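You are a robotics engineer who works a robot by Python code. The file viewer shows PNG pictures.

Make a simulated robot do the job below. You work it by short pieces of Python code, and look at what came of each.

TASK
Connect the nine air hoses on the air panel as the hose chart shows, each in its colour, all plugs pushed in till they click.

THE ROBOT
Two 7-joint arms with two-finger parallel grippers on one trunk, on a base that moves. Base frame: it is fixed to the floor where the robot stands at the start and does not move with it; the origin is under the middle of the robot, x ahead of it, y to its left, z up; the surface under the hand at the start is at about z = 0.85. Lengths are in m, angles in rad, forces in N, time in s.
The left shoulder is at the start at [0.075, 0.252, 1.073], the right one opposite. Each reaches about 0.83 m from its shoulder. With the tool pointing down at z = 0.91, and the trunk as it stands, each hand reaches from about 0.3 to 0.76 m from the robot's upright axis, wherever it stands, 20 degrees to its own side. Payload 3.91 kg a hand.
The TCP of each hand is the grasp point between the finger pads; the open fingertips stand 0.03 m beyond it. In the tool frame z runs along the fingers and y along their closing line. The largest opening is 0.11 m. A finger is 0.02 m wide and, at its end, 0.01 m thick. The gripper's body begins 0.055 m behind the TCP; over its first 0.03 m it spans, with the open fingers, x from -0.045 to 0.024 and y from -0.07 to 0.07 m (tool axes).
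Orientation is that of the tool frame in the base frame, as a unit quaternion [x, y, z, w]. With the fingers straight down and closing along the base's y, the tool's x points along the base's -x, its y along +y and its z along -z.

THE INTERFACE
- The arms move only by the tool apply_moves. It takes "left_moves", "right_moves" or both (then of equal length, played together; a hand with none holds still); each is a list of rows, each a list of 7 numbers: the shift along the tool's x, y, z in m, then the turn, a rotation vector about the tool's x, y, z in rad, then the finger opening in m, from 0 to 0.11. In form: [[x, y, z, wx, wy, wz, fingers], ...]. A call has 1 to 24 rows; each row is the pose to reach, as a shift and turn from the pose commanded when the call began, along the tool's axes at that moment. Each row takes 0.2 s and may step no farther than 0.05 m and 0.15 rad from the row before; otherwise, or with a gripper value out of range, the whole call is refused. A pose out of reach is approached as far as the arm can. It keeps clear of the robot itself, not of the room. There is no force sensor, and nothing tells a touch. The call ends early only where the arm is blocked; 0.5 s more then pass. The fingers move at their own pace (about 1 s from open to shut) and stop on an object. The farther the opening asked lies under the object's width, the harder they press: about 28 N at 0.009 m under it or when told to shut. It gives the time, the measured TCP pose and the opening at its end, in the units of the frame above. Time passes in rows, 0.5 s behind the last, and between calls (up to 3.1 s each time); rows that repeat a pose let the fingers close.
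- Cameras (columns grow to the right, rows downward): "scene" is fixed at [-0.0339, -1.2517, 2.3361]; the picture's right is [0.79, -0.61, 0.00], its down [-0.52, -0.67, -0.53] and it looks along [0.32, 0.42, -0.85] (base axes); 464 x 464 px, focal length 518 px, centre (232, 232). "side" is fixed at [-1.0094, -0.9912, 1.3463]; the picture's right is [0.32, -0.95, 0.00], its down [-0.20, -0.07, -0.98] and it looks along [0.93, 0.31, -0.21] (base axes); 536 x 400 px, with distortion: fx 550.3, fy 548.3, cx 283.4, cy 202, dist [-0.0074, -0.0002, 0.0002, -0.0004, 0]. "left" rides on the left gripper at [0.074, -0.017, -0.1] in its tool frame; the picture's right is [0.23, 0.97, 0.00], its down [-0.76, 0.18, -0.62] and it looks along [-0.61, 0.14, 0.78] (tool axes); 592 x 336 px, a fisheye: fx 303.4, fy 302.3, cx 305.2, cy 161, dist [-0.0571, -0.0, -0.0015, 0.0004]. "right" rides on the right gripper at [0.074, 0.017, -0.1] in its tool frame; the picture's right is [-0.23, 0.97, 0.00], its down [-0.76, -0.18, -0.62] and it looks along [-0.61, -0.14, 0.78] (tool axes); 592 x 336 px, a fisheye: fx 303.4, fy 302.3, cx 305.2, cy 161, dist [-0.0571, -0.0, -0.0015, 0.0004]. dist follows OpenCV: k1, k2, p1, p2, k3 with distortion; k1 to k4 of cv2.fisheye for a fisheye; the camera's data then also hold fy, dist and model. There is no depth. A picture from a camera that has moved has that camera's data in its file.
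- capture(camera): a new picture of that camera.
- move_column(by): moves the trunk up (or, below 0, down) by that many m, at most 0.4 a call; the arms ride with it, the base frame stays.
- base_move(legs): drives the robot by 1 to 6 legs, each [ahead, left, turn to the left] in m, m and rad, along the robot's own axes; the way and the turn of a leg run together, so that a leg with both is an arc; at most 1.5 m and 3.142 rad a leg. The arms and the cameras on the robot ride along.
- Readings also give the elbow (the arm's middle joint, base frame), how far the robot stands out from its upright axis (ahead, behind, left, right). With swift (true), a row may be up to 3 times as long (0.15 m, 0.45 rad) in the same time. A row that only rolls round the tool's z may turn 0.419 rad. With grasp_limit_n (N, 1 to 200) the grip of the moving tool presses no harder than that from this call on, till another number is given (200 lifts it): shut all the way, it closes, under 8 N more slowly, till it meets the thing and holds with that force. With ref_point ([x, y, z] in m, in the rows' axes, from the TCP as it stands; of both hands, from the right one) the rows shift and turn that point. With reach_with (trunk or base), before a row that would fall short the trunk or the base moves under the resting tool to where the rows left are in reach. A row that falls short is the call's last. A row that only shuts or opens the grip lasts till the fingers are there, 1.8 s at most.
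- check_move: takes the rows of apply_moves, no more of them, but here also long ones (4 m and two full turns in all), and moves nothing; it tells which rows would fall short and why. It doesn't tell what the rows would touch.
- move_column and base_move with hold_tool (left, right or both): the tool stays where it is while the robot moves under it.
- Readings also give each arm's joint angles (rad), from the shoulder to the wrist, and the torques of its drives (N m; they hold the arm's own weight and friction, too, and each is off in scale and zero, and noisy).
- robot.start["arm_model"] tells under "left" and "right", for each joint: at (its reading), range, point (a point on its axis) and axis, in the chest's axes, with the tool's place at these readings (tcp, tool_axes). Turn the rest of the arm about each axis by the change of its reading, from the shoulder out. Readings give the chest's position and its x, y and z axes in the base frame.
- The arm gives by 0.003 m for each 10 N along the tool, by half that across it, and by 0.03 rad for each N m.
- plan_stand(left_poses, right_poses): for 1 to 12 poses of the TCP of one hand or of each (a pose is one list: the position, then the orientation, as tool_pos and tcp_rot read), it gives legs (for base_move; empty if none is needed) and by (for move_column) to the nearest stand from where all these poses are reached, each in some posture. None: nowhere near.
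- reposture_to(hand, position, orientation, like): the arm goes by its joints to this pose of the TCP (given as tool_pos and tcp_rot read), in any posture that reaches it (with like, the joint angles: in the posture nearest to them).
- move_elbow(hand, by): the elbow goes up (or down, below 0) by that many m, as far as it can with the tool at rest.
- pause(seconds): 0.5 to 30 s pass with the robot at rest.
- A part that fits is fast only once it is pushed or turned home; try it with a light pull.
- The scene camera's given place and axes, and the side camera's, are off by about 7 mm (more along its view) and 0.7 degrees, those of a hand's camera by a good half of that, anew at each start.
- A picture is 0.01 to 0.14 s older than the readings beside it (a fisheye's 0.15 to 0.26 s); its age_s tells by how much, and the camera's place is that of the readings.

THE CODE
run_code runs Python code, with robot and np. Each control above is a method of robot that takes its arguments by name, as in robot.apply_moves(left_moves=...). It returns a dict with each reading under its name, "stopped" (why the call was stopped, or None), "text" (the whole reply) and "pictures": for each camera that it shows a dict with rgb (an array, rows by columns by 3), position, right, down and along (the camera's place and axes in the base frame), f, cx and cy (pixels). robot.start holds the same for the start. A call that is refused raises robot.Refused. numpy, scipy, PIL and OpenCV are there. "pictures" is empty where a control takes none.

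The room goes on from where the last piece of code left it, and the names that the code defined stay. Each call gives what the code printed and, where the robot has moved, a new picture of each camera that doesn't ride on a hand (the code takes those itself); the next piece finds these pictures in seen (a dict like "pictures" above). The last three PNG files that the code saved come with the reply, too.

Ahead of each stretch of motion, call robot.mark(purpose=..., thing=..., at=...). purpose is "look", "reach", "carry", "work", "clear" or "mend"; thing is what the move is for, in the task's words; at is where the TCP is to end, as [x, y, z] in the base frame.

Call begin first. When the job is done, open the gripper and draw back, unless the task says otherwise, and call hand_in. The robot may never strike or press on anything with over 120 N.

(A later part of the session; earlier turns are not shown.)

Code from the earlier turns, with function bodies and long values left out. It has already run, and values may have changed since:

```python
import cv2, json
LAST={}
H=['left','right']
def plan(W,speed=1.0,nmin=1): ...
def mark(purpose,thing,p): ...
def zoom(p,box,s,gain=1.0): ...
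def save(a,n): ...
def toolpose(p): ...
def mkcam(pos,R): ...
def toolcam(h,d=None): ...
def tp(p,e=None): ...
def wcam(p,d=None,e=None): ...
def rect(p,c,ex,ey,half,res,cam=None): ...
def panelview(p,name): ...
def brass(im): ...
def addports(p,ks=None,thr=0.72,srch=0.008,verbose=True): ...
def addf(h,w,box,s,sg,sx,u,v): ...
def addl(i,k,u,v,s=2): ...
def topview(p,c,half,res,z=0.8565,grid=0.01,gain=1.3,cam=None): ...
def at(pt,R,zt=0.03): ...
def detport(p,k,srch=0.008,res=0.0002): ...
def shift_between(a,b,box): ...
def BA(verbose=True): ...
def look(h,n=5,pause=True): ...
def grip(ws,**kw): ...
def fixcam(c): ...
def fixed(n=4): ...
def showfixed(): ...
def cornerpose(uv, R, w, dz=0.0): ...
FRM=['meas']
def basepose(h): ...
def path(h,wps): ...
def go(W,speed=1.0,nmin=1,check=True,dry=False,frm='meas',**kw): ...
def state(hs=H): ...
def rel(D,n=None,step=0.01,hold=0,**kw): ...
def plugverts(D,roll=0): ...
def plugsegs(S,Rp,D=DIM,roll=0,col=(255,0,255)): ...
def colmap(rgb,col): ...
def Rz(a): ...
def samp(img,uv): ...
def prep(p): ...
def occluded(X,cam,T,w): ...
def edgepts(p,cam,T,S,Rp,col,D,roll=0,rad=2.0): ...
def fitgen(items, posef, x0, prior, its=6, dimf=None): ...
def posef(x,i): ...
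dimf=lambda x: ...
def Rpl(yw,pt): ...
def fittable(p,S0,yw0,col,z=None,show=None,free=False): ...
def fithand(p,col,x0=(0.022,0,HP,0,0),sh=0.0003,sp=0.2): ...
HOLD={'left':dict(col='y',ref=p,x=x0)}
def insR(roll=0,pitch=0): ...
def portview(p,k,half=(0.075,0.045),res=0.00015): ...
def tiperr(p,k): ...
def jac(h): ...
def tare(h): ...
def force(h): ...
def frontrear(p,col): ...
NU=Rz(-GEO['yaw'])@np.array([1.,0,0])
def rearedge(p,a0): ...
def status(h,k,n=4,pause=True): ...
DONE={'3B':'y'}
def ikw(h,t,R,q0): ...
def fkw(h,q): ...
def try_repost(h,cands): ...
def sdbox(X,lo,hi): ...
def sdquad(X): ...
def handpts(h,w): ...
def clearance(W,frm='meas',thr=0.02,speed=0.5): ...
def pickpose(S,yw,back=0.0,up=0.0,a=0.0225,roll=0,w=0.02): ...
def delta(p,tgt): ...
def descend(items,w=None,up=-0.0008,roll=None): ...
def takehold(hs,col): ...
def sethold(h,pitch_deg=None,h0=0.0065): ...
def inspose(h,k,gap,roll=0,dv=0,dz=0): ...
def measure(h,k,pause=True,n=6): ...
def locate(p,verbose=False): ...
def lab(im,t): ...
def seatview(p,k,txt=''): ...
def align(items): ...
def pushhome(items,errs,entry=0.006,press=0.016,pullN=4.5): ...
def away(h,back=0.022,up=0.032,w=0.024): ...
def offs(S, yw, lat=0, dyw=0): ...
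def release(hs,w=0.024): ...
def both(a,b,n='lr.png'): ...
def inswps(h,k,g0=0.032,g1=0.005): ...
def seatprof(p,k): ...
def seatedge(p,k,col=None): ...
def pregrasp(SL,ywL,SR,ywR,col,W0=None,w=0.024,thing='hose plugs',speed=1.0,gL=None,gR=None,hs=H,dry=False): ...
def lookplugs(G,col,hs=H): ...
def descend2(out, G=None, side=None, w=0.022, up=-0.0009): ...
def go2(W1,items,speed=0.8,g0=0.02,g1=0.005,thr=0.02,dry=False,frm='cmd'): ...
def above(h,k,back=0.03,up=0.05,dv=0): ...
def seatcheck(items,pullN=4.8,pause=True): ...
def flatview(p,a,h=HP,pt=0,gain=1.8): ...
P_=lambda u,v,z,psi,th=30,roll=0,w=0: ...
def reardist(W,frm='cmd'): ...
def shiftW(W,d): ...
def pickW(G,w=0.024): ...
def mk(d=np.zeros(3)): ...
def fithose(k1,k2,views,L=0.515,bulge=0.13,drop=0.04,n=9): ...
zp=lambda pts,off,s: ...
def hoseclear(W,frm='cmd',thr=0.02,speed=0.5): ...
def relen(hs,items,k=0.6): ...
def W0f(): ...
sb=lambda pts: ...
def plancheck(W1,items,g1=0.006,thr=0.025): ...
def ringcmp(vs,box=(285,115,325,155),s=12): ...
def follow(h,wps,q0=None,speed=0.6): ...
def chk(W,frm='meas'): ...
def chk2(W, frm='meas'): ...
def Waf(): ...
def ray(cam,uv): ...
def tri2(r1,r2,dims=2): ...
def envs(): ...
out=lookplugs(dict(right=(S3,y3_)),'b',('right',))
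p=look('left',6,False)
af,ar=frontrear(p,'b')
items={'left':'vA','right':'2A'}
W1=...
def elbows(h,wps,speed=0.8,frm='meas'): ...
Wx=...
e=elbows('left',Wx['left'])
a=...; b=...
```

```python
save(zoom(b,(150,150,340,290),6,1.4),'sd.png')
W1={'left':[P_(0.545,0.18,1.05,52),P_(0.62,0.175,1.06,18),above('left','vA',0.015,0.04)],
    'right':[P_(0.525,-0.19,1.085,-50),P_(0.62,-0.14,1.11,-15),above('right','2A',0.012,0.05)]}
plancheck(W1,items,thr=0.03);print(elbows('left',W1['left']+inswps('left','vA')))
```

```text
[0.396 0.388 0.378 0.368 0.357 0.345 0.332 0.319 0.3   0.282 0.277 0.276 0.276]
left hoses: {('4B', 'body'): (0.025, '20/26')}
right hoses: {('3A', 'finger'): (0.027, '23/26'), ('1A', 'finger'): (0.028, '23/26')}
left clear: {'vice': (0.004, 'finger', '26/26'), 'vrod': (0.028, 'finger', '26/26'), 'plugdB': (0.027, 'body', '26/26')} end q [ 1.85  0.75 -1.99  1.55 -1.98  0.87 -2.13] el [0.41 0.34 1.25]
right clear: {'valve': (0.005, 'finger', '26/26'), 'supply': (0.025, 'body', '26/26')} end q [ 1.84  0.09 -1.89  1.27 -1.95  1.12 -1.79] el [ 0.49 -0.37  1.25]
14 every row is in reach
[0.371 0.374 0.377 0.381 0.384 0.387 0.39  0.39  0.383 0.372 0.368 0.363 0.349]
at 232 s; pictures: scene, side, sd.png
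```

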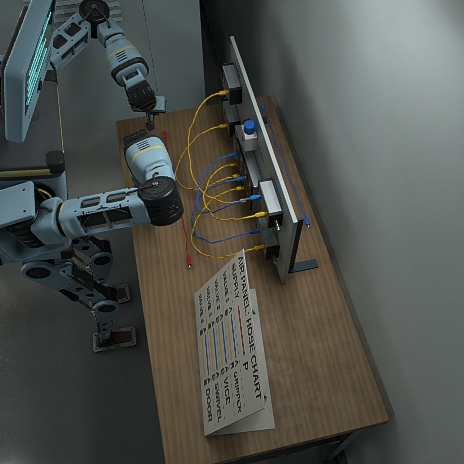

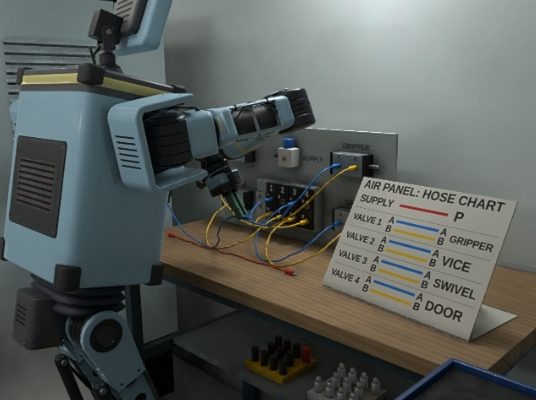

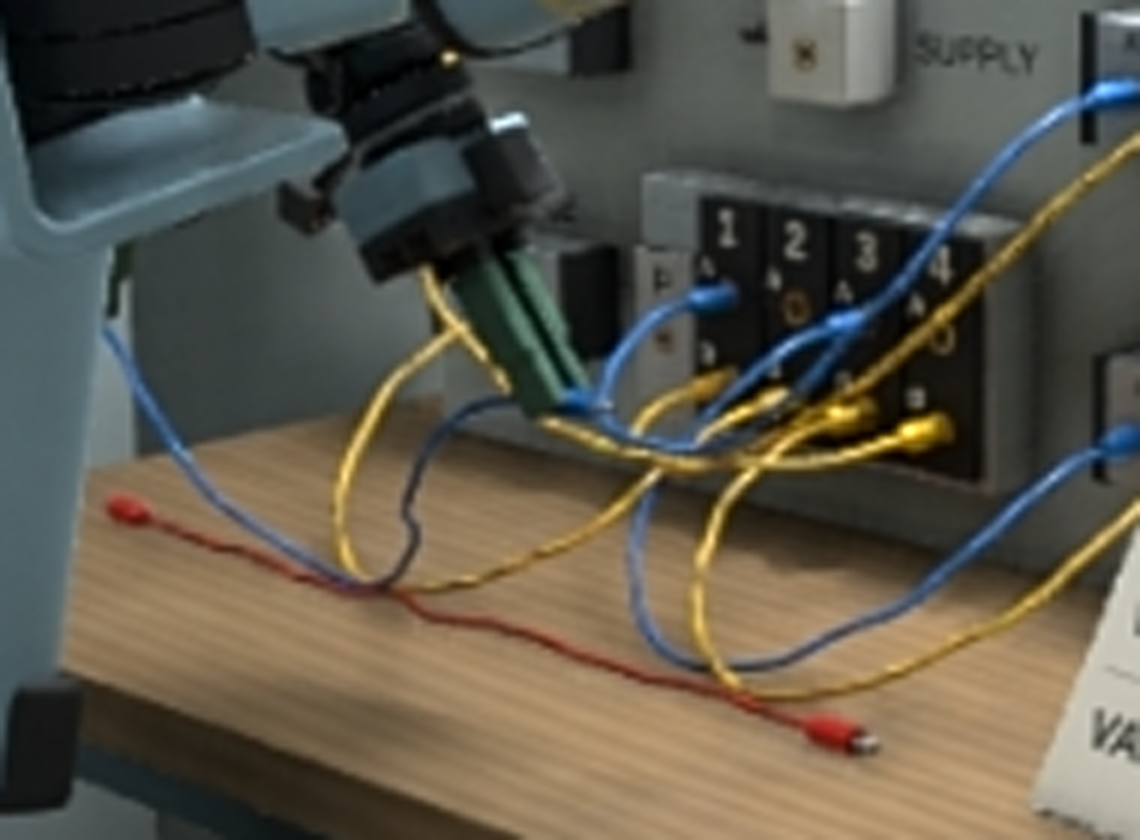

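```python
uv=zp([(375,587)],(150,150),6)[0];o,d=ray(b,*uv)
for z in (0.852,0.86,0.87,0.88,0.89,0.9,0.92): print(z,(o+d*(z-o[2])/d[2]).round(3))
p,q=look('left',4,False),look('right',4,False);both(p,q);save(zoom(a,(120,100,250,260),7,1.4),'sc.png')
```

```text
0.852 [ 0.543 -0.013  0.852]
0.86 [ 0.526 -0.035  0.86 ]
0.87 [ 0.505 -0.061  0.87 ]
0.88 [ 0.484 -0.087  0.88 ]
0.89 [ 0.463 -0.114  0.89 ]
0.9 [ 0.441 -0.14   0.9  ]
0.92 [ 0.399 -0.193  0.92 ]
at 232 s; pictures: lr.png, sc.png
```

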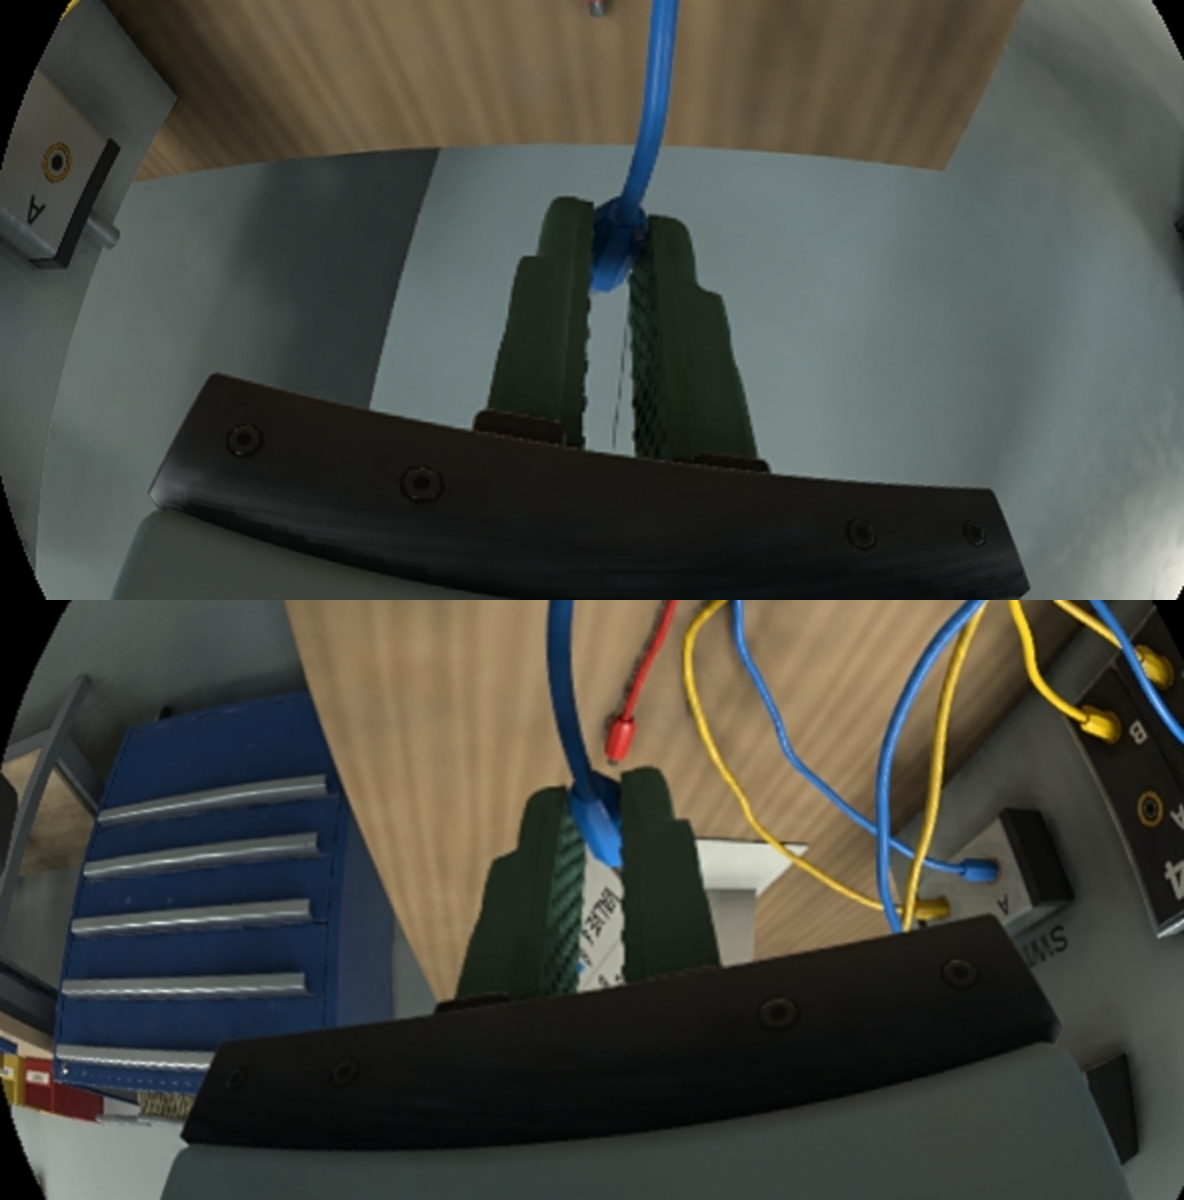

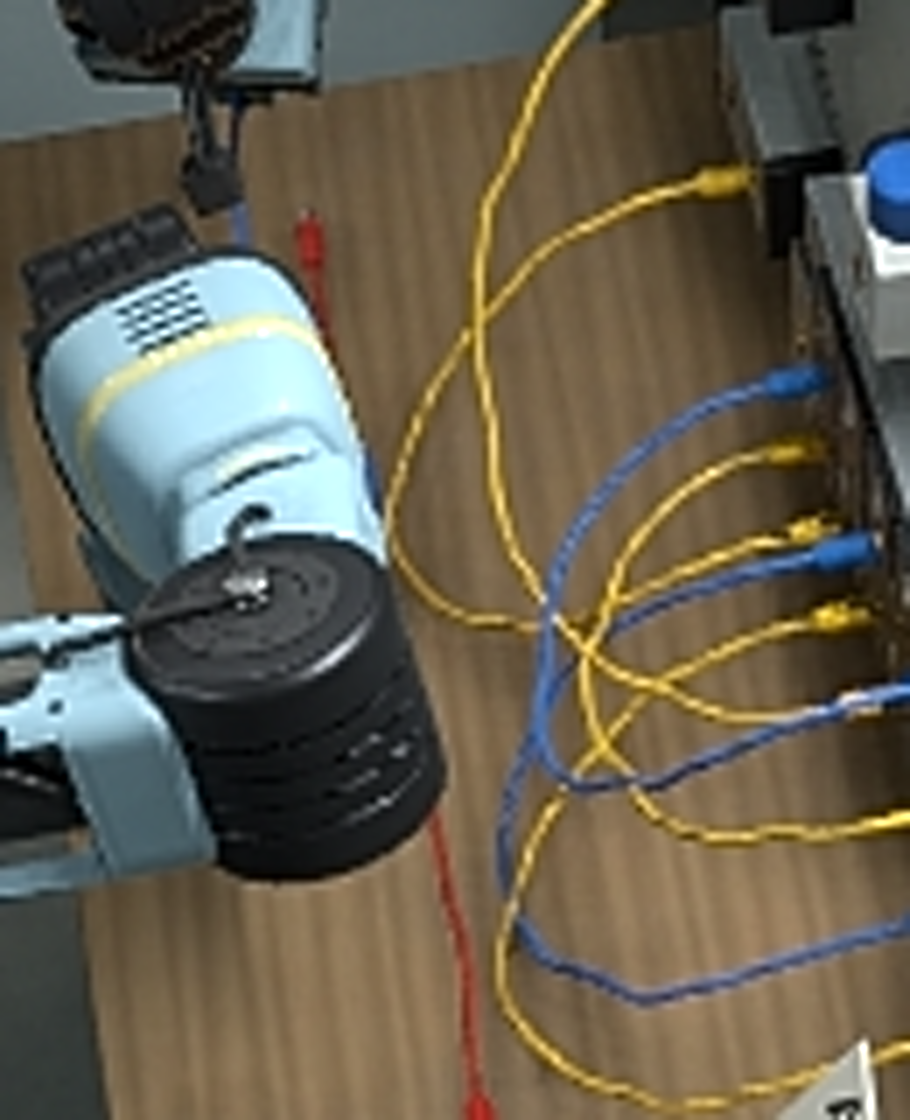

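```python
W1={'left':[P_(0.515,0.155,1.085,48),P_(0.62,0.165,1.08,15),above('left','vA',0.015,0.04)],
    'right':[P_(0.485,-0.20,1.10,-48),P_(0.61,-0.14,1.125,-14),above('right','2A',0.012,0.05)]}
plancheck(W1,items,thr=0.02);e=elbows('left',W1['left']+inswps('left','vA'));print(e)
if e.max()<0.405:
    errs=go2(W1,items,speed=0.8,g1=0.006)
    if errs: errs=relen(H,items,0.5)
```

```text
[0.395 0.386 0.376 0.366 0.358 0.353 0.345 0.336 0.326 0.316 0.306 0.293 0.282 0.277 0.277 0.276 0.276]
left hoses: {}
right hoses: {}
left clear: {'vice': (0.004, 'finger', '29/29')} end q [ 1.83  0.75 -1.96  1.55 -1.99  0.88 -2.14] el [0.41 0.34 1.24]
right clear: {'valve': (0.005, 'finger', '29/29')} end q [ 1.83  0.1  -1.88  1.27 -1.96  1.13 -1.79] el [ 0.49 -0.37  1.25]
15 every row is in reach
[0.369 0.369 0.369 0.372 0.377 0.383 0.388 0.391 0.39  0.388 0.379 0.371 0.368 0.364 0.35 ]
left clear: {'vice': (0.004, 'finger', '29/29')} end q [ 1.83  0.75 -1.96  1.55 -1.99  0.88 -2.13] el [0.41 0.34 1.24]
right clear: {'valve': (0.005, 'finger', '29/29')} end q [ 1.83  0.1  -1.88  1.27 -1.96  1.13 -1.79] el [ 0.49 -0.37  1.25]
15 every row is in reach
rows 17 t 236.2
left [0.7099 0.1569 0.9744] [-0.1  0.1 -0.1] err [-1.1 -2.5 -1. ] [-1.  1.  3.] w 0.0117 q [ 1.83  0.79 -1.96  1.64 -2.04  0.9  -2.07] el [0.39 0.35 1.24] tq [17.88, -0.26, 8.37, -0.87, -0.31, -0.27, 0.05]
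right [ 0.7077 -0.1165  1.0087] [-0.5 -0.1  0.2] err [-1.4 -1.5  2.7] [ 4. -2. -4.] w 0.0121 q [ 1.85  0.12 -1.9   1.37 -1.97  1.14 -1.71] el [ 0.48 -0.38  1.26] tq [20.51, -0.14, 8.33, -1.0, -0.75, 0.11, 0.17]
153 left P:-0.5,-0.4(0.96)
pose corr [ 0.2  0.1  0.2 -0.1 -0.   0.1]
   w 0.0117 front/rear change mm 0.62 -3.7
left vA tip rel. port mm [-6.81 -1.94 -0.49] axis yaw,pitch [ 0.1 -0.1]
154 right 4A:-0.0,0.4(0.97) P:-0.9,0.6(0.88)
pose corr [-0.5  0.4 -0.1  0.   0.1  0.2]
   w 0.0121 front/rear change mm -0.21 0.23
right 2A tip rel. port mm [-7.75 -0.45  2.04] axis yaw,pitch [-0.1  0.1]
left front,rear,len [ 23.09 -10.41  33.5 ]
left a 20.8 tip h 7.7 pitch 1.9
left vA tip rel. port mm [-9.61 -1.94  1.31] axis yaw,pitch [0.1 1.8]
right front,rear,len [23.88 -5.18 29.06]
right a 24.2 tip h 6.3 pitch 0.0
right 2A tip rel. port mm [-7.85 -0.45  2.04] axis yaw,pitch [-0.1  0.1]
at 237 s; pictures: scene, side, a.png, lr.png
```

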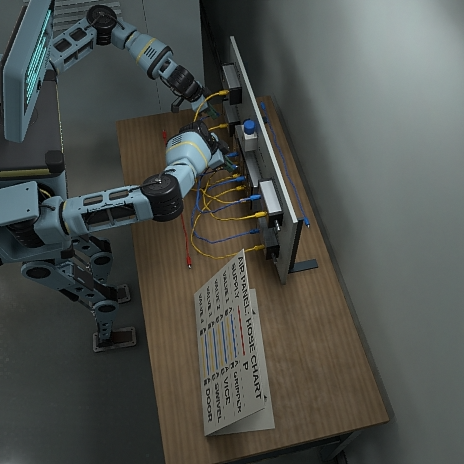

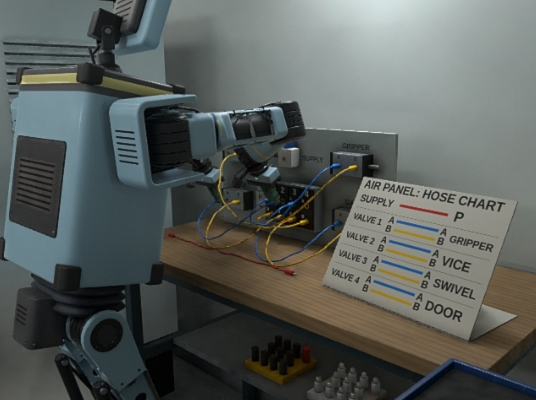

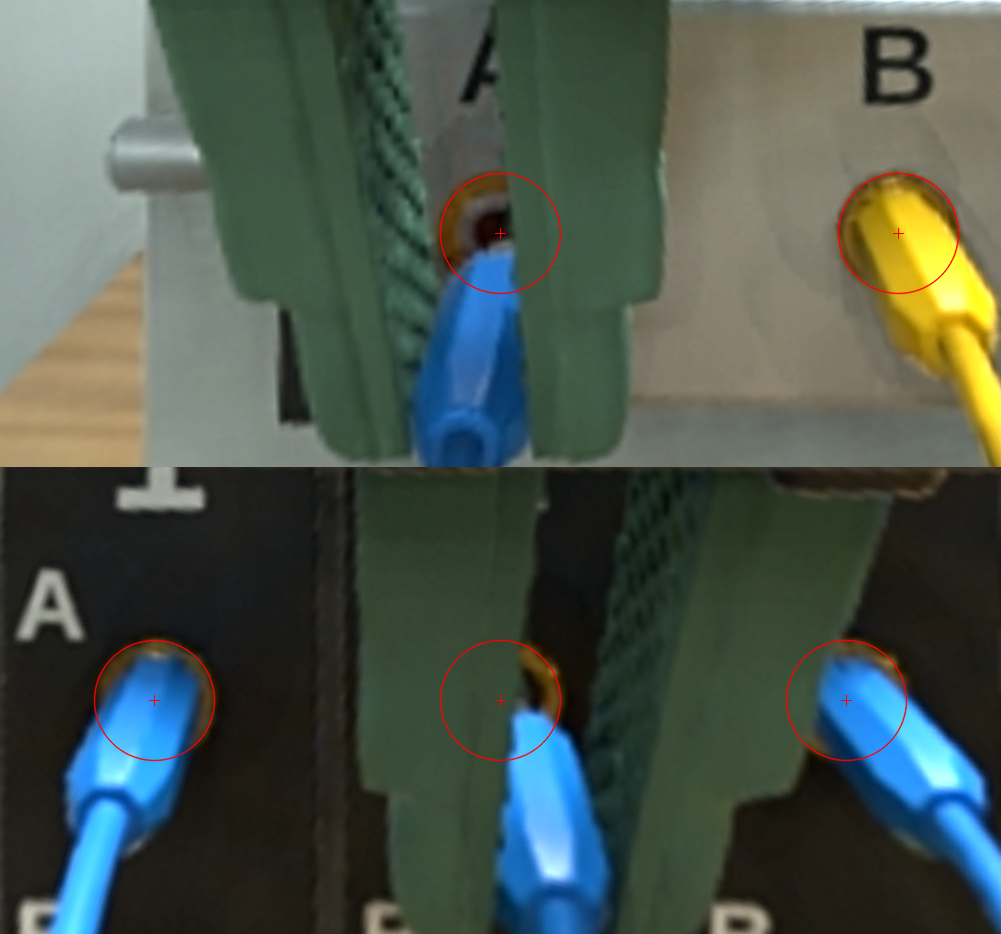

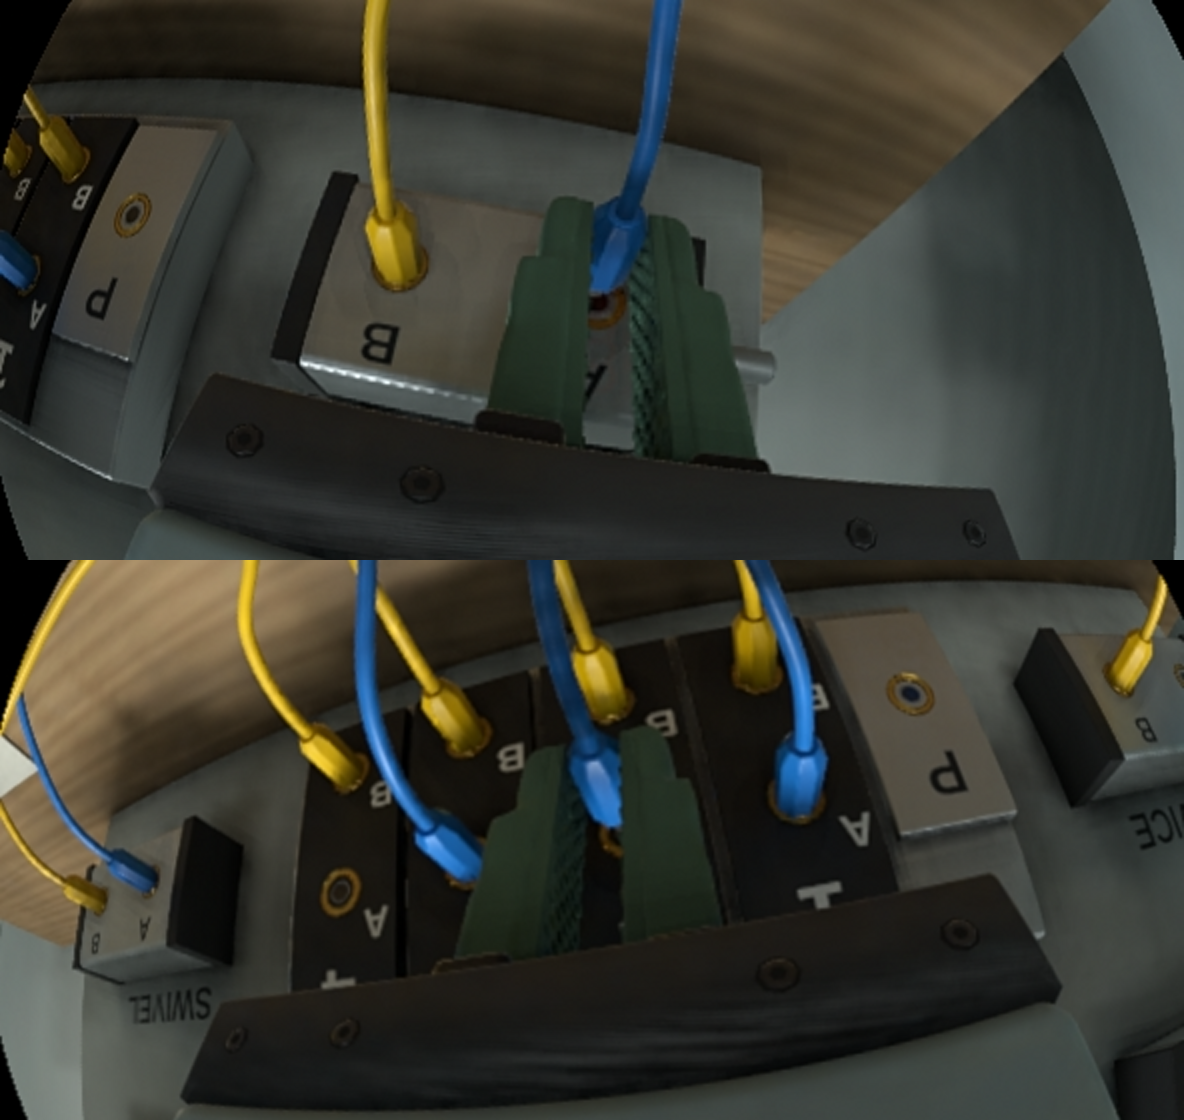

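```python
p=look('left',6,False);addports(p,thr=0.8,srch=0.004,verbose=False);locate(p)
HOLD['left'].update(af0=0.0228,ar0=-0.0068,ar=-0.0068);sethold('left',0,0.0059);errs['left']=tiperr(p,'vA')
save(flatview(p,0.0231,gain=1.6),'a.png')
```

```text
left a 23.9 tip h 5.9 pitch 0.0
left vA tip rel. port mm [-6.51 -1.94 -0.49] axis yaw,pitch [ 0.1 -0.1]
at 237 s; pictures: a.png
```

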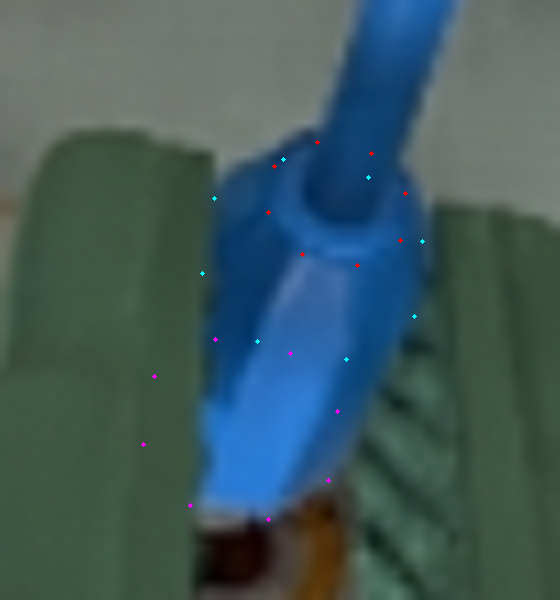

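```python
HOLD['left'].update(af0=0.0222);sethold('left',0,0.0060);errs['left']=tiperr(p,'vA')
ok=pushhome(items,errs,press=0.0175);print(ok,DONE)
```

```text
left a 23.1 tip h 6.0 pitch 0.0
left vA tip rel. port mm [-7.33 -1.94 -0.39] axis yaw,pitch [ 0.1 -0.1]
left moved mm [7.6 2.3 0.8] asked [5.3 1.5 0.3]
right moved mm [ 7.3  2.4 -3.8] asked [ 5.9  0.3 -1.6]
left [0.717  0.1591 0.9753] [-0.1  0.1 -0.1] err [ 0.7 -1.8 -0.4] [-1.  2.  4.] w 0.0117 q [ 1.83  0.78 -1.96  1.61 -2.02  0.9  -2.1 ] el [0.4  0.35 1.24] tq [17.43, -0.73, 7.94, -0.99, -0.44, -0.3, 0.09]
right [ 0.7145 -0.1139  1.005 ] [-0.5 -0.1  0.2] err [-0.4  0.8  0.6] [ 4. -2. -4.] w 0.0121 q [ 1.85  0.11 -1.9   1.34 -1.97  1.13 -1.73] el [ 0.48 -0.38  1.26] tq [20.61, -0.1, 8.29, -1.37, -0.64, 0.08, 0.08]
158 left P:0.3,-0.3(0.96)
pose corr [-0.  -0.1  0.2 -0.1 -0.  -0. ]
   w 0.0117 front/rear change mm 0.83 -3.39
left vA tip rel. port mm [-0.91  0.44 -0.34] axis yaw,pitch [0.1 0. ]
159 right 4A:1.2,0.2(0.96) P:-1.0,0.3(0.89)
pose corr [-1.3  0.   0.6  0.2  0.  -0.1]
   w 0.0121 front/rear change mm -0.13 -0.01
right 2A tip rel. port mm [-2.14  0.24  0.16] axis yaw,pitch [-0.2  0.1]
left moved mm [4.9 0.4 0. ] asked [ 6.9 -0.4  0.3]
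right moved mm [ 4.  -1.7  0.2] asked [ 8.1 -0.2 -0.1]
left [0.7217 0.1593 0.9752] [-0.  -0.   0.1] err [-1.6 -1.3 -0.8] [ 1. -0.  4.] w 0.0117 q [ 1.82  0.77 -1.95  1.58 -2.01  0.89 -2.12] el [0.41 0.34 1.25] tq [18.11, -1.04, 8.14, -2.31, -0.63, -0.65, 0.08]
right [ 0.7185 -0.1158  1.0051] [-0.4 -0.1  0.3] err [-4.5 -0.9  0.9] [ 5. -1. -3.] w 0.012 q [ 1.84  0.1  -1.9   1.3  -1.96  1.12 -1.76] el [ 0.48 -0.38  1.25] tq [20.83, 0.3, 8.01, -2.34, -0.98, 0.01, 0.08]
left pushes with N [ 5.  -0.4 -2.6]
left depth about 4.0
right pushes with N [ 3.6  1.1 -2.1]
right depth about 1.8
left moved mm [ 8.3 -0.8  1.9] asked [17.5 -0.1  0. ]
right moved mm [9.6 0.9 1.9] asked [17.5 -0.1  0. ]
left [0.73   0.1585 0.9771] [-0.4  0.9  0.1] err [-10.8  -2.    1.1] [ 1. 17. -3.] w 0.0117 q [ 1.81  0.74 -1.94  1.5  -1.95  0.89 -2.18] el [0.41 0.33 1.24] tq [22.19, -2.12, 11.59, -4.26, -2.11, -2.58, 0.12]
right [ 0.7281 -0.115   1.007 ] [-0.5  0.9 -0. ] err [-12.4   0.1   2.8] [-0. 16. -4.] w 0.012 q [ 1.82  0.08 -1.89  1.21 -1.92  1.12 -1.83] el [ 0.48 -0.37  1.25] tq [25.63, 1.93, 8.71, -6.9, -3.57, -2.02, 0.04]
left pushes with N [18.4 -2.5 -1.2]
left vA tip rel. port mm [12.55 -0.09 -0.05] axis yaw,pitch [-0.2 -0.9]
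   slip in fingers mm -3.97
right pushes with N [23.1  6.2 -3.5]
right 2A tip rel. port mm [12.19  0.03  0.13] axis yaw,pitch [-0.2 -1. ]
   slip in fingers mm -0.22
left moved mm [-0.1  3.  -2.4] asked [-12.1   0.1  -0. ]
right moved mm [-0.7 -1.  -1.9] asked [-12.5   0.1  -0. ]
left [0.7299 0.1615 0.9748] [-0.5 -0.3  0. ] err [ 1.2  1.  -1.2] [ 0. -5. -5.] w 0.0117 q [ 1.82  0.76 -1.94  1.55 -2.    0.88 -2.14] el [0.41 0.34 1.24] tq [16.39, -0.4, 7.22, -0.49, -0.1, -0.16, 0.17]
right [ 0.7274 -0.1159  1.0051] [-0.5 -0.1  0.3] err [-0.6 -1.   0.9] [ 5. -2. -4.] w 0.012 q [ 1.83  0.09 -1.9   1.27 -1.95  1.12 -1.78] el [ 0.48 -0.37  1.25] tq [20.2, 0.75, 6.92, -1.07, -0.64, 0.06, 0.2]
left pushes with N [-0.8 -0.2 -1.9]
right pushes with N [ 2.1  0.5 -3.5]
left moved mm [-0.1 -0.  -0.1] asked [-1.8  0.  -0. ]
right moved mm [-0.1 -0.   0. ] asked [-2.  0. -0.]
left [0.7298 0.1615 0.9747] [-0.6 -0.5 -0.1] err [ 2.9  0.9 -1.3] [-1. -8. -6.] w 0.0117 q [ 1.82  0.76 -1.94  1.56 -2.01  0.88 -2.14] el [0.4  0.34 1.24] tq [16.32, -0.17, 6.67, 0.54, 0.6, 0.4, 0.13]
right [ 0.7273 -0.116   1.0051] [-0.4 -0.2  0.2] err [ 1.3 -1.   0.9] [ 3. -4. -2.] w 0.012 q [ 1.83  0.1  -1.9   1.28 -1.96  1.12 -1.78] el [ 0.48 -0.37  1.25] tq [20.02, 0.18, 7.19, -0.65, -0.45, 0.27, 0.16]
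left pushes with N [-6.2 -0.2 -0.6]
left vA tip rel. port mm [12.04  1.23  0.26] axis yaw,pitch [-0.4  0.4]
   slip in fingers mm -3.61
right pushes with N [ 0.7  0.6 -3.8]
right 2A tip rel. port mm [12.13 -0.09  0.14] axis yaw,pitch [-0.1  0.2]
   slip in fingers mm -0.26
>> left vA depth 12.45 12.54 edge 6.64 6.52 forces 18.4 -6.2
>> right 2A depth 12.44 12.4 edge 6.87 6.42 forces 23.1 0.7
True {'3B': 'y', 'sB': 'y', '3A': 'b', 'sA': 'b', 'vB': 'y', '2B': 'y', '1B': 'y', 'gB': 'y', 'dB': 'y', '4B': 'y', '1A': 'b', 'gA': 'b', 'vA': 'b', '2A': 'b'}
at 242 s; pictures: scene, side, b.png
```

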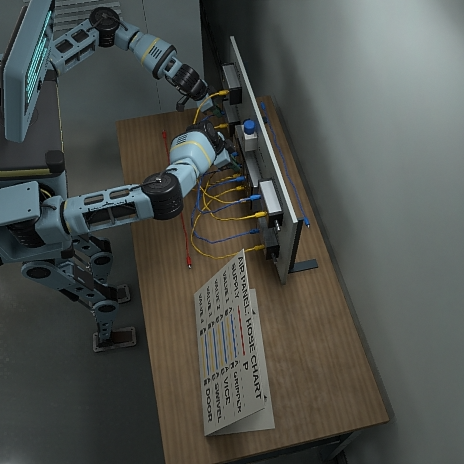

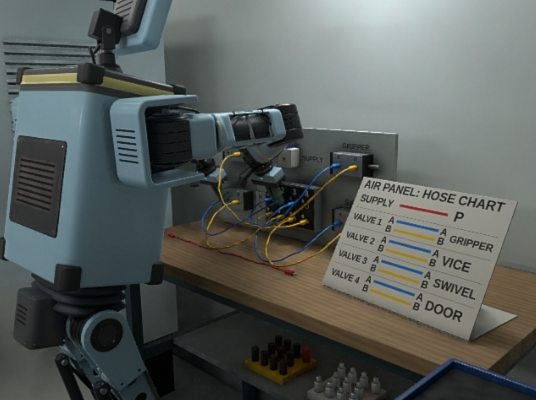

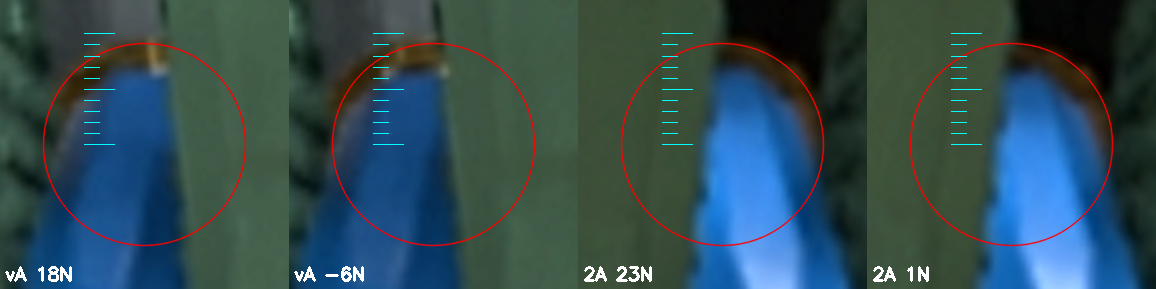

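```python
rel({'right':(-NU*0.0022,),'left':(NU*0.002,)},n=1);R=status('right','2A');print(seatedge(R[0],'2A'));save(seatview(R[0],'2A','pull'),'b.png')
a,b=fixed(6);save(np.hstack([zoom(a,(150,80,290,280),5,1.3),cv2.resize(zoom(b,(160,120,350,310),5,1.4),(1000,1000))]),'sc.png')
save(np.hstack([topview(a,c,(0.06,0.06),0.0003,z=0.8565,grid=0.02,cam=a) for c in [(0.533,0.19),(0.525,-0.36)]]),'a.png')
```

```text
right moved mm [-0.3 -0.1 -0.2] asked [-2.2  0.  -0. ]
left moved mm [0.  0.1 0.1] asked [ 2. -0.  0.]
right [ 0.727  -0.1161  1.0048] [-0.2 -0.7  0.4] err [ 3.2 -1.1  0.6] [  6. -12.   1.] w 0.012 q [ 1.83  0.1  -1.9   1.28 -1.97  1.11 -1.77] el [ 0.48 -0.38  1.25] tq [18.48, -0.77, 6.88, 1.18, 0.64, 0.8, 0.24]
left [0.7299 0.1616 0.9748] [-0.7 -0.2 -0.1] err [ 0.9  1.1 -1.2] [-2. -3. -7.] w 0.0117 q [ 1.82  0.76 -1.94  1.55 -2.    0.88 -2.14] el [0.4  0.34 1.24] tq [17.4, 0.22, 6.97, -1.13, 0.07, 0.13, 0.11]
right pushes with N [-7.9 -2.4 -2. ]
right 2A tip rel. port mm [11.95 -0.25  0.21] axis yaw,pitch [0.1 0.6]
   slip in fingers mm -0.21
0.006372125339403625
at 243 s; pictures: scene, side, b.png, sc.png, a.png
```

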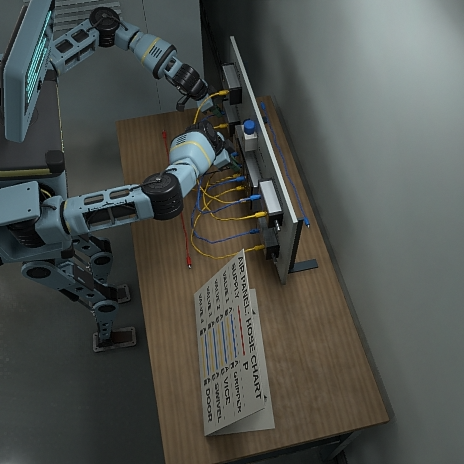

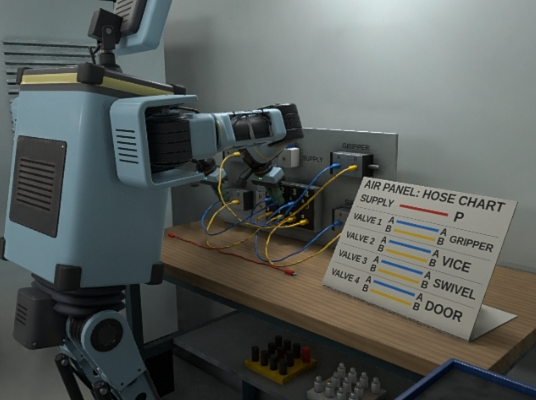

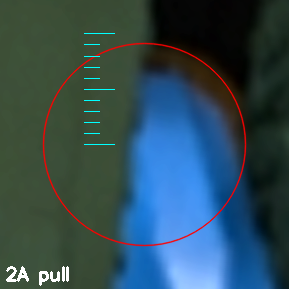

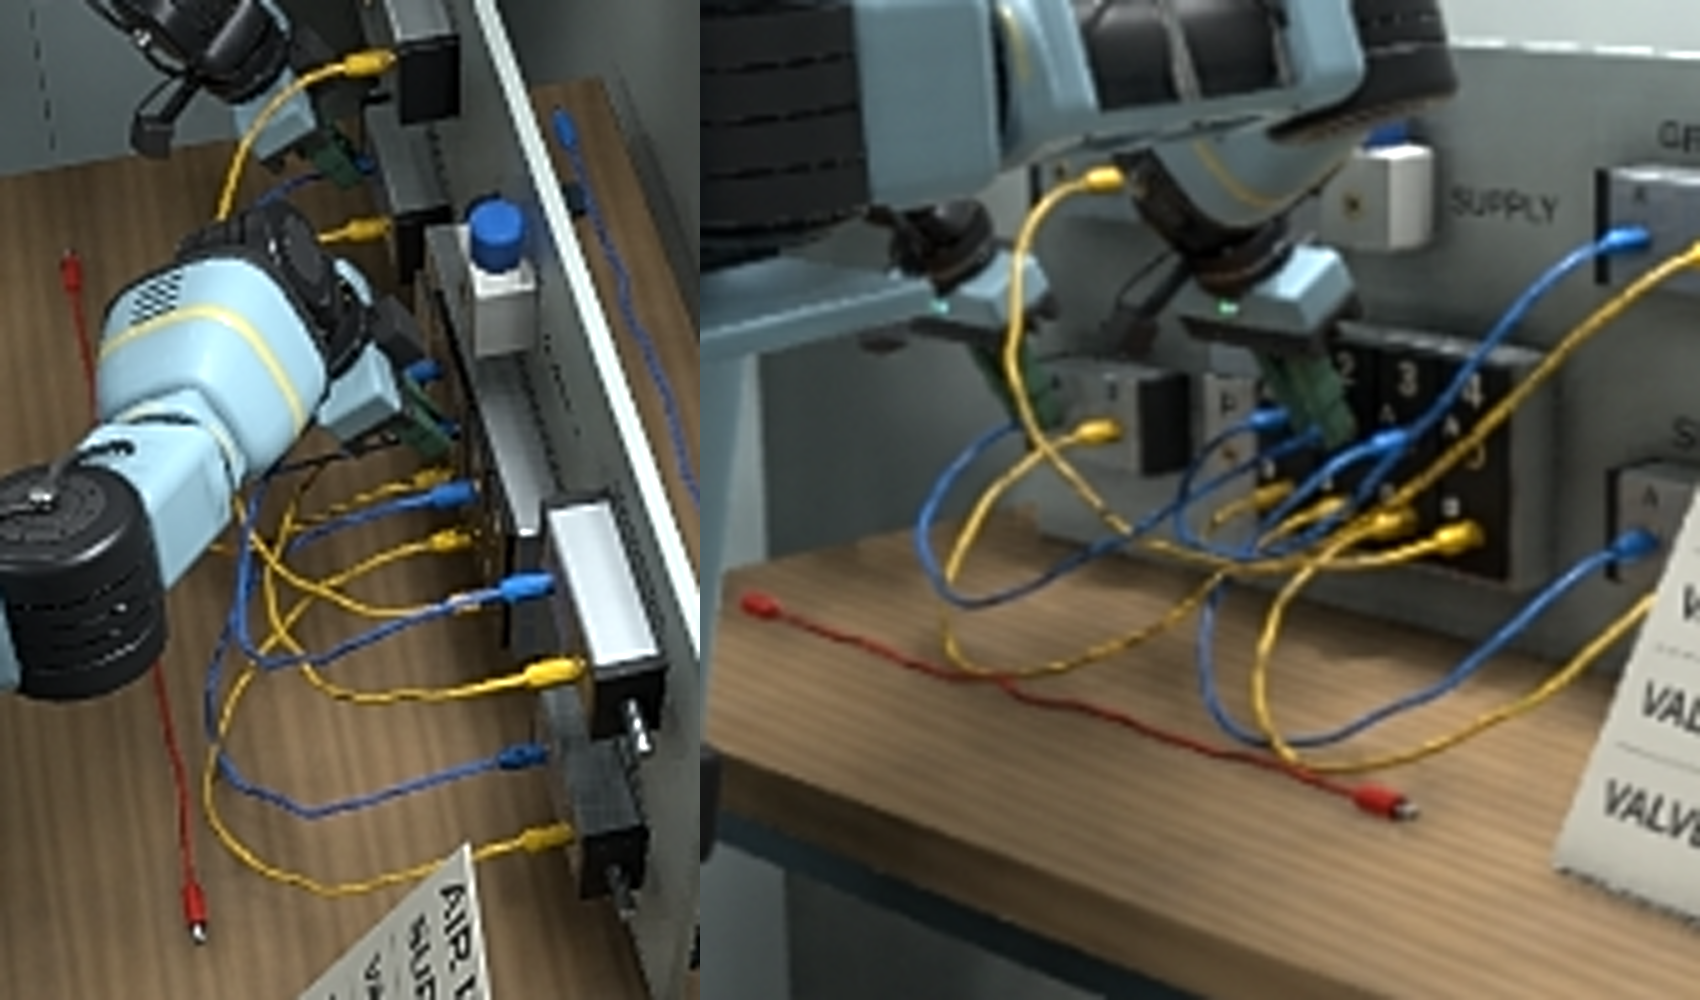

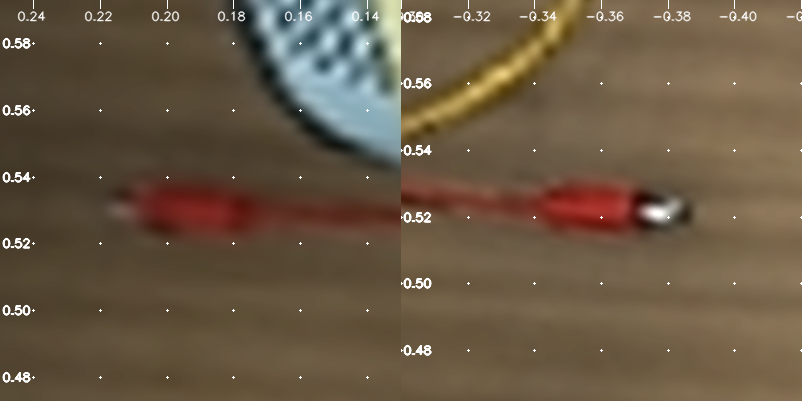

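```python
sb2=lambda pts:(np.array(pts,float)-[700,0]+0.5)/(1000/190)-0.5+[160,120]
fithose('2A','vA',[(a,zp([(300,180),(265,198)],(150,80),5)),(b,sb2([(1000,432),(955,467),(925,510),(925,560),(950,595),(990,602),(1040,582),(1100,548),(1160,515),(1220,475),(1270,450)]))],bulge=0.17)
SL,ywL=(0.535,0.205),np.radians(88);SR,ywR=(0.526,-0.372),np.radians(-93);w=0.024
gl=offs(SL,ywL,0,-5);pl=pickpose(*gl,0.004,0.022);pr=pickpose(SR,ywR,0.004,0.022)
def Wrf(): return {'left':[away('left',0.02,0.035),P_(0.63,0.175,1.06,18,w=w),P_(0.515,0.185,1.02,65,w=w),(pl[0]+[-0.03,0.005,0.035],pl[1],w),(*pl,w)],
 'right':[away('right',0.02,0.04),P_(0.645,-0.13,1.125,-8,w=w),P_(0.515,-0.26,1.10,-60,w=w),(pr[0]+[-0.018,0.005,0.055],pr[1],w),(*pr,w)]}
W=Wrf();Wc={'left':W['left']+[(*pickpose(*gl),w)],'right':W['right']+[(*pickpose(SR,ywR),w)]};hoseclear(Wc,frm='meas');clearance(Wc,thr=0.04);print(chk(Wc));print(elbows('left',Wc['left']))
```

```text
2A vA cost 0.5
[[0.728, -0.115, 0.981], [0.677, -0.109, 0.974], [0.633, -0.094, 0.952], [0.595, -0.069, 0.929], [0.568, -0.034, 0.903], [0.56, 0.014, 0.887], [0.571, 0.062, 0.896], [0.595, 0.104, 0.913], [0.635, 0.133, 0.926], [0.679, 0.154, 0.943], [0.729, 0.159, 0.95]]
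left hoses: {('2A', 'finger'): (0.005, '1/32')}
right hoses: {('3B', 'finger'): (0.009, '32/32'), ('1A', 'cam'): (0.009, '31/32'), ('1A', 'body'): (0.007, '31/32'), ('1A', 'wrist'): (0.019, '32/32'), ('2A', 'finger'): (0.006, '1/32')}
left clear: {'vice': (0.01, 'finger', '1/32'), 'vrod': (0.028, 'finger', '1/32'), 'door': (0.035, 'body', '2/32'), 'lockers': (0.031, 'arm', '12/32'), 'plugvB': (0.039, 'finger', '2/32'), 'plugdB': (0.026, 'body', '1/32'), 'plugvA': (-0.001, 'finger', '1/32')} end q [ 1.63  0.72 -2.01  1.89 -2.08  1.59 -0.39] el [0.41 0.33 1.19]
right clear: {'valve': (0.012, 'finger', '1/32'), 'supply': (0.026, 'body', '1/32'), 'plug3A': (0.03, 'finger', '2/32'), 'plug1A': (0.031, 'finger', '2/32'), 'plug2A': (-0.001, 'finger', '1/32')} end q [ 1.72  0.47 -2.12  1.79 -1.83  1.55 -0.1 ] el [ 0.46 -0.5   1.21]
every row is in reach
[0.352 0.361 0.372 0.383 0.388 0.39  0.39  0.389 0.386 0.382 0.377 0.368 0.358 0.347 0.333 0.33 ]
at 243 s; pictures: scene, side
```

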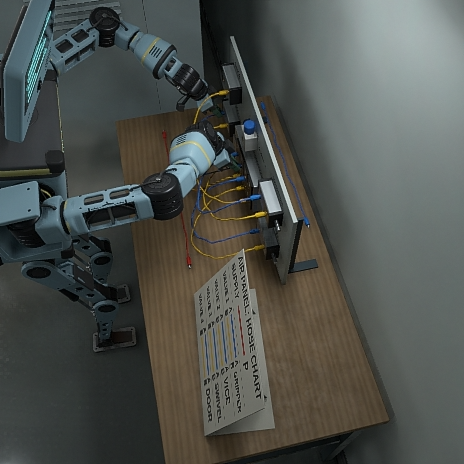

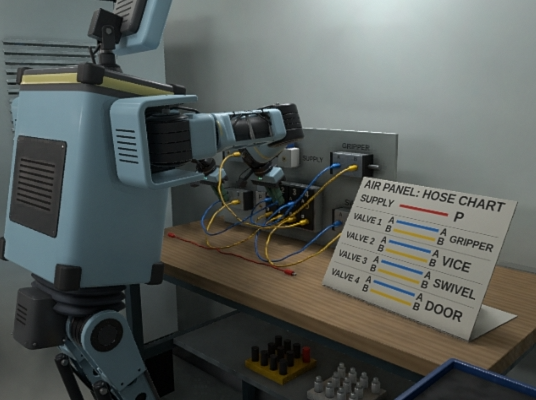

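```python
mark('clear','blue hose on valve 2 A and VICE A',away('left',0.02,0.035)[0]);release(H)
W=Wrf();mark('reach','plugs of the red hose',W['left'][-1][0]);go(W,speed=0.9);print(LAST['stands out'])
out=lookplugs(dict(left=(SL,ywL),right=(SR,ywR)),'r')
```

```text
left moved mm [ 0.8 -3.5  0.7] asked [ 2. -0.  0.]
right moved mm [-2.4  0.4  0.6] asked [ 2. -0.  0.]
left [0.7307 0.1581 0.9755] [-0.6  0.3  0.1] err [-0.3 -2.4 -0.5] [ 2.  6. -6.] w 0.0237 q [ 1.82  0.75 -1.94  1.54 -1.98  0.89 -2.16] el [0.41 0.34 1.24] tq [18.59, -0.69, 7.8, -1.48, -0.31, -0.29, 0.05]
right [ 0.7246 -0.1157  1.0053] [-0.1 -0.3  0.3] err [-1.3 -0.7  1.1] [ 5. -6.  3.] w 0.0239 q [ 1.83  0.1  -1.9   1.29 -1.96  1.11 -1.77] el [ 0.48 -0.37  1.25] tq [20.75, -0.38, 7.89, -1.13, -0.61, 0.17, 0.12]
rows 18 t 248.2
left [0.5341 0.1708 0.9029] [83.   0.  -0.3] err [ 1.7 -1.5 -0.4] [-1. -4. -1.] w 0.0237 q [ 1.67  0.72 -1.99  1.92 -2.05  1.62 -0.39] el [0.41 0.33 1.2 ] tq [14.94, 0.99, 6.35, 0.71, -0.32, 0.37, 0.03]
right [ 0.5268 -0.3375  0.9021] [-93.2  -0.3  -0.2] err [-0.9  1.7 -1.2] [-5.  4. -4.] w 0.0239 q [ 1.79  0.45 -2.14  1.81 -1.76  1.54 -0.09] el [ 0.46 -0.49  1.23] tq [17.3, 0.08, 6.81, 0.54, -0.38, 0.69, 0.11]
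[0.462, 0.28, 0.525, 0.448]
no ports seen
left shoulder [0.5354 0.2046 0.8568] yaw 86.7 pitch -0.0 rms 0.22 115 | in hand mm [ 26.3   2.9 -14.8] yaw 3.7
no ports seen
right shoulder [ 0.5243 -0.3729  0.8568] yaw -92.6 pitch 0.0 rms 0.2 116 | in hand mm [ 28.6  -0.9 -13.9] yaw 0.7
at 249 s; pictures: scene, side, a.png, lr.png
```

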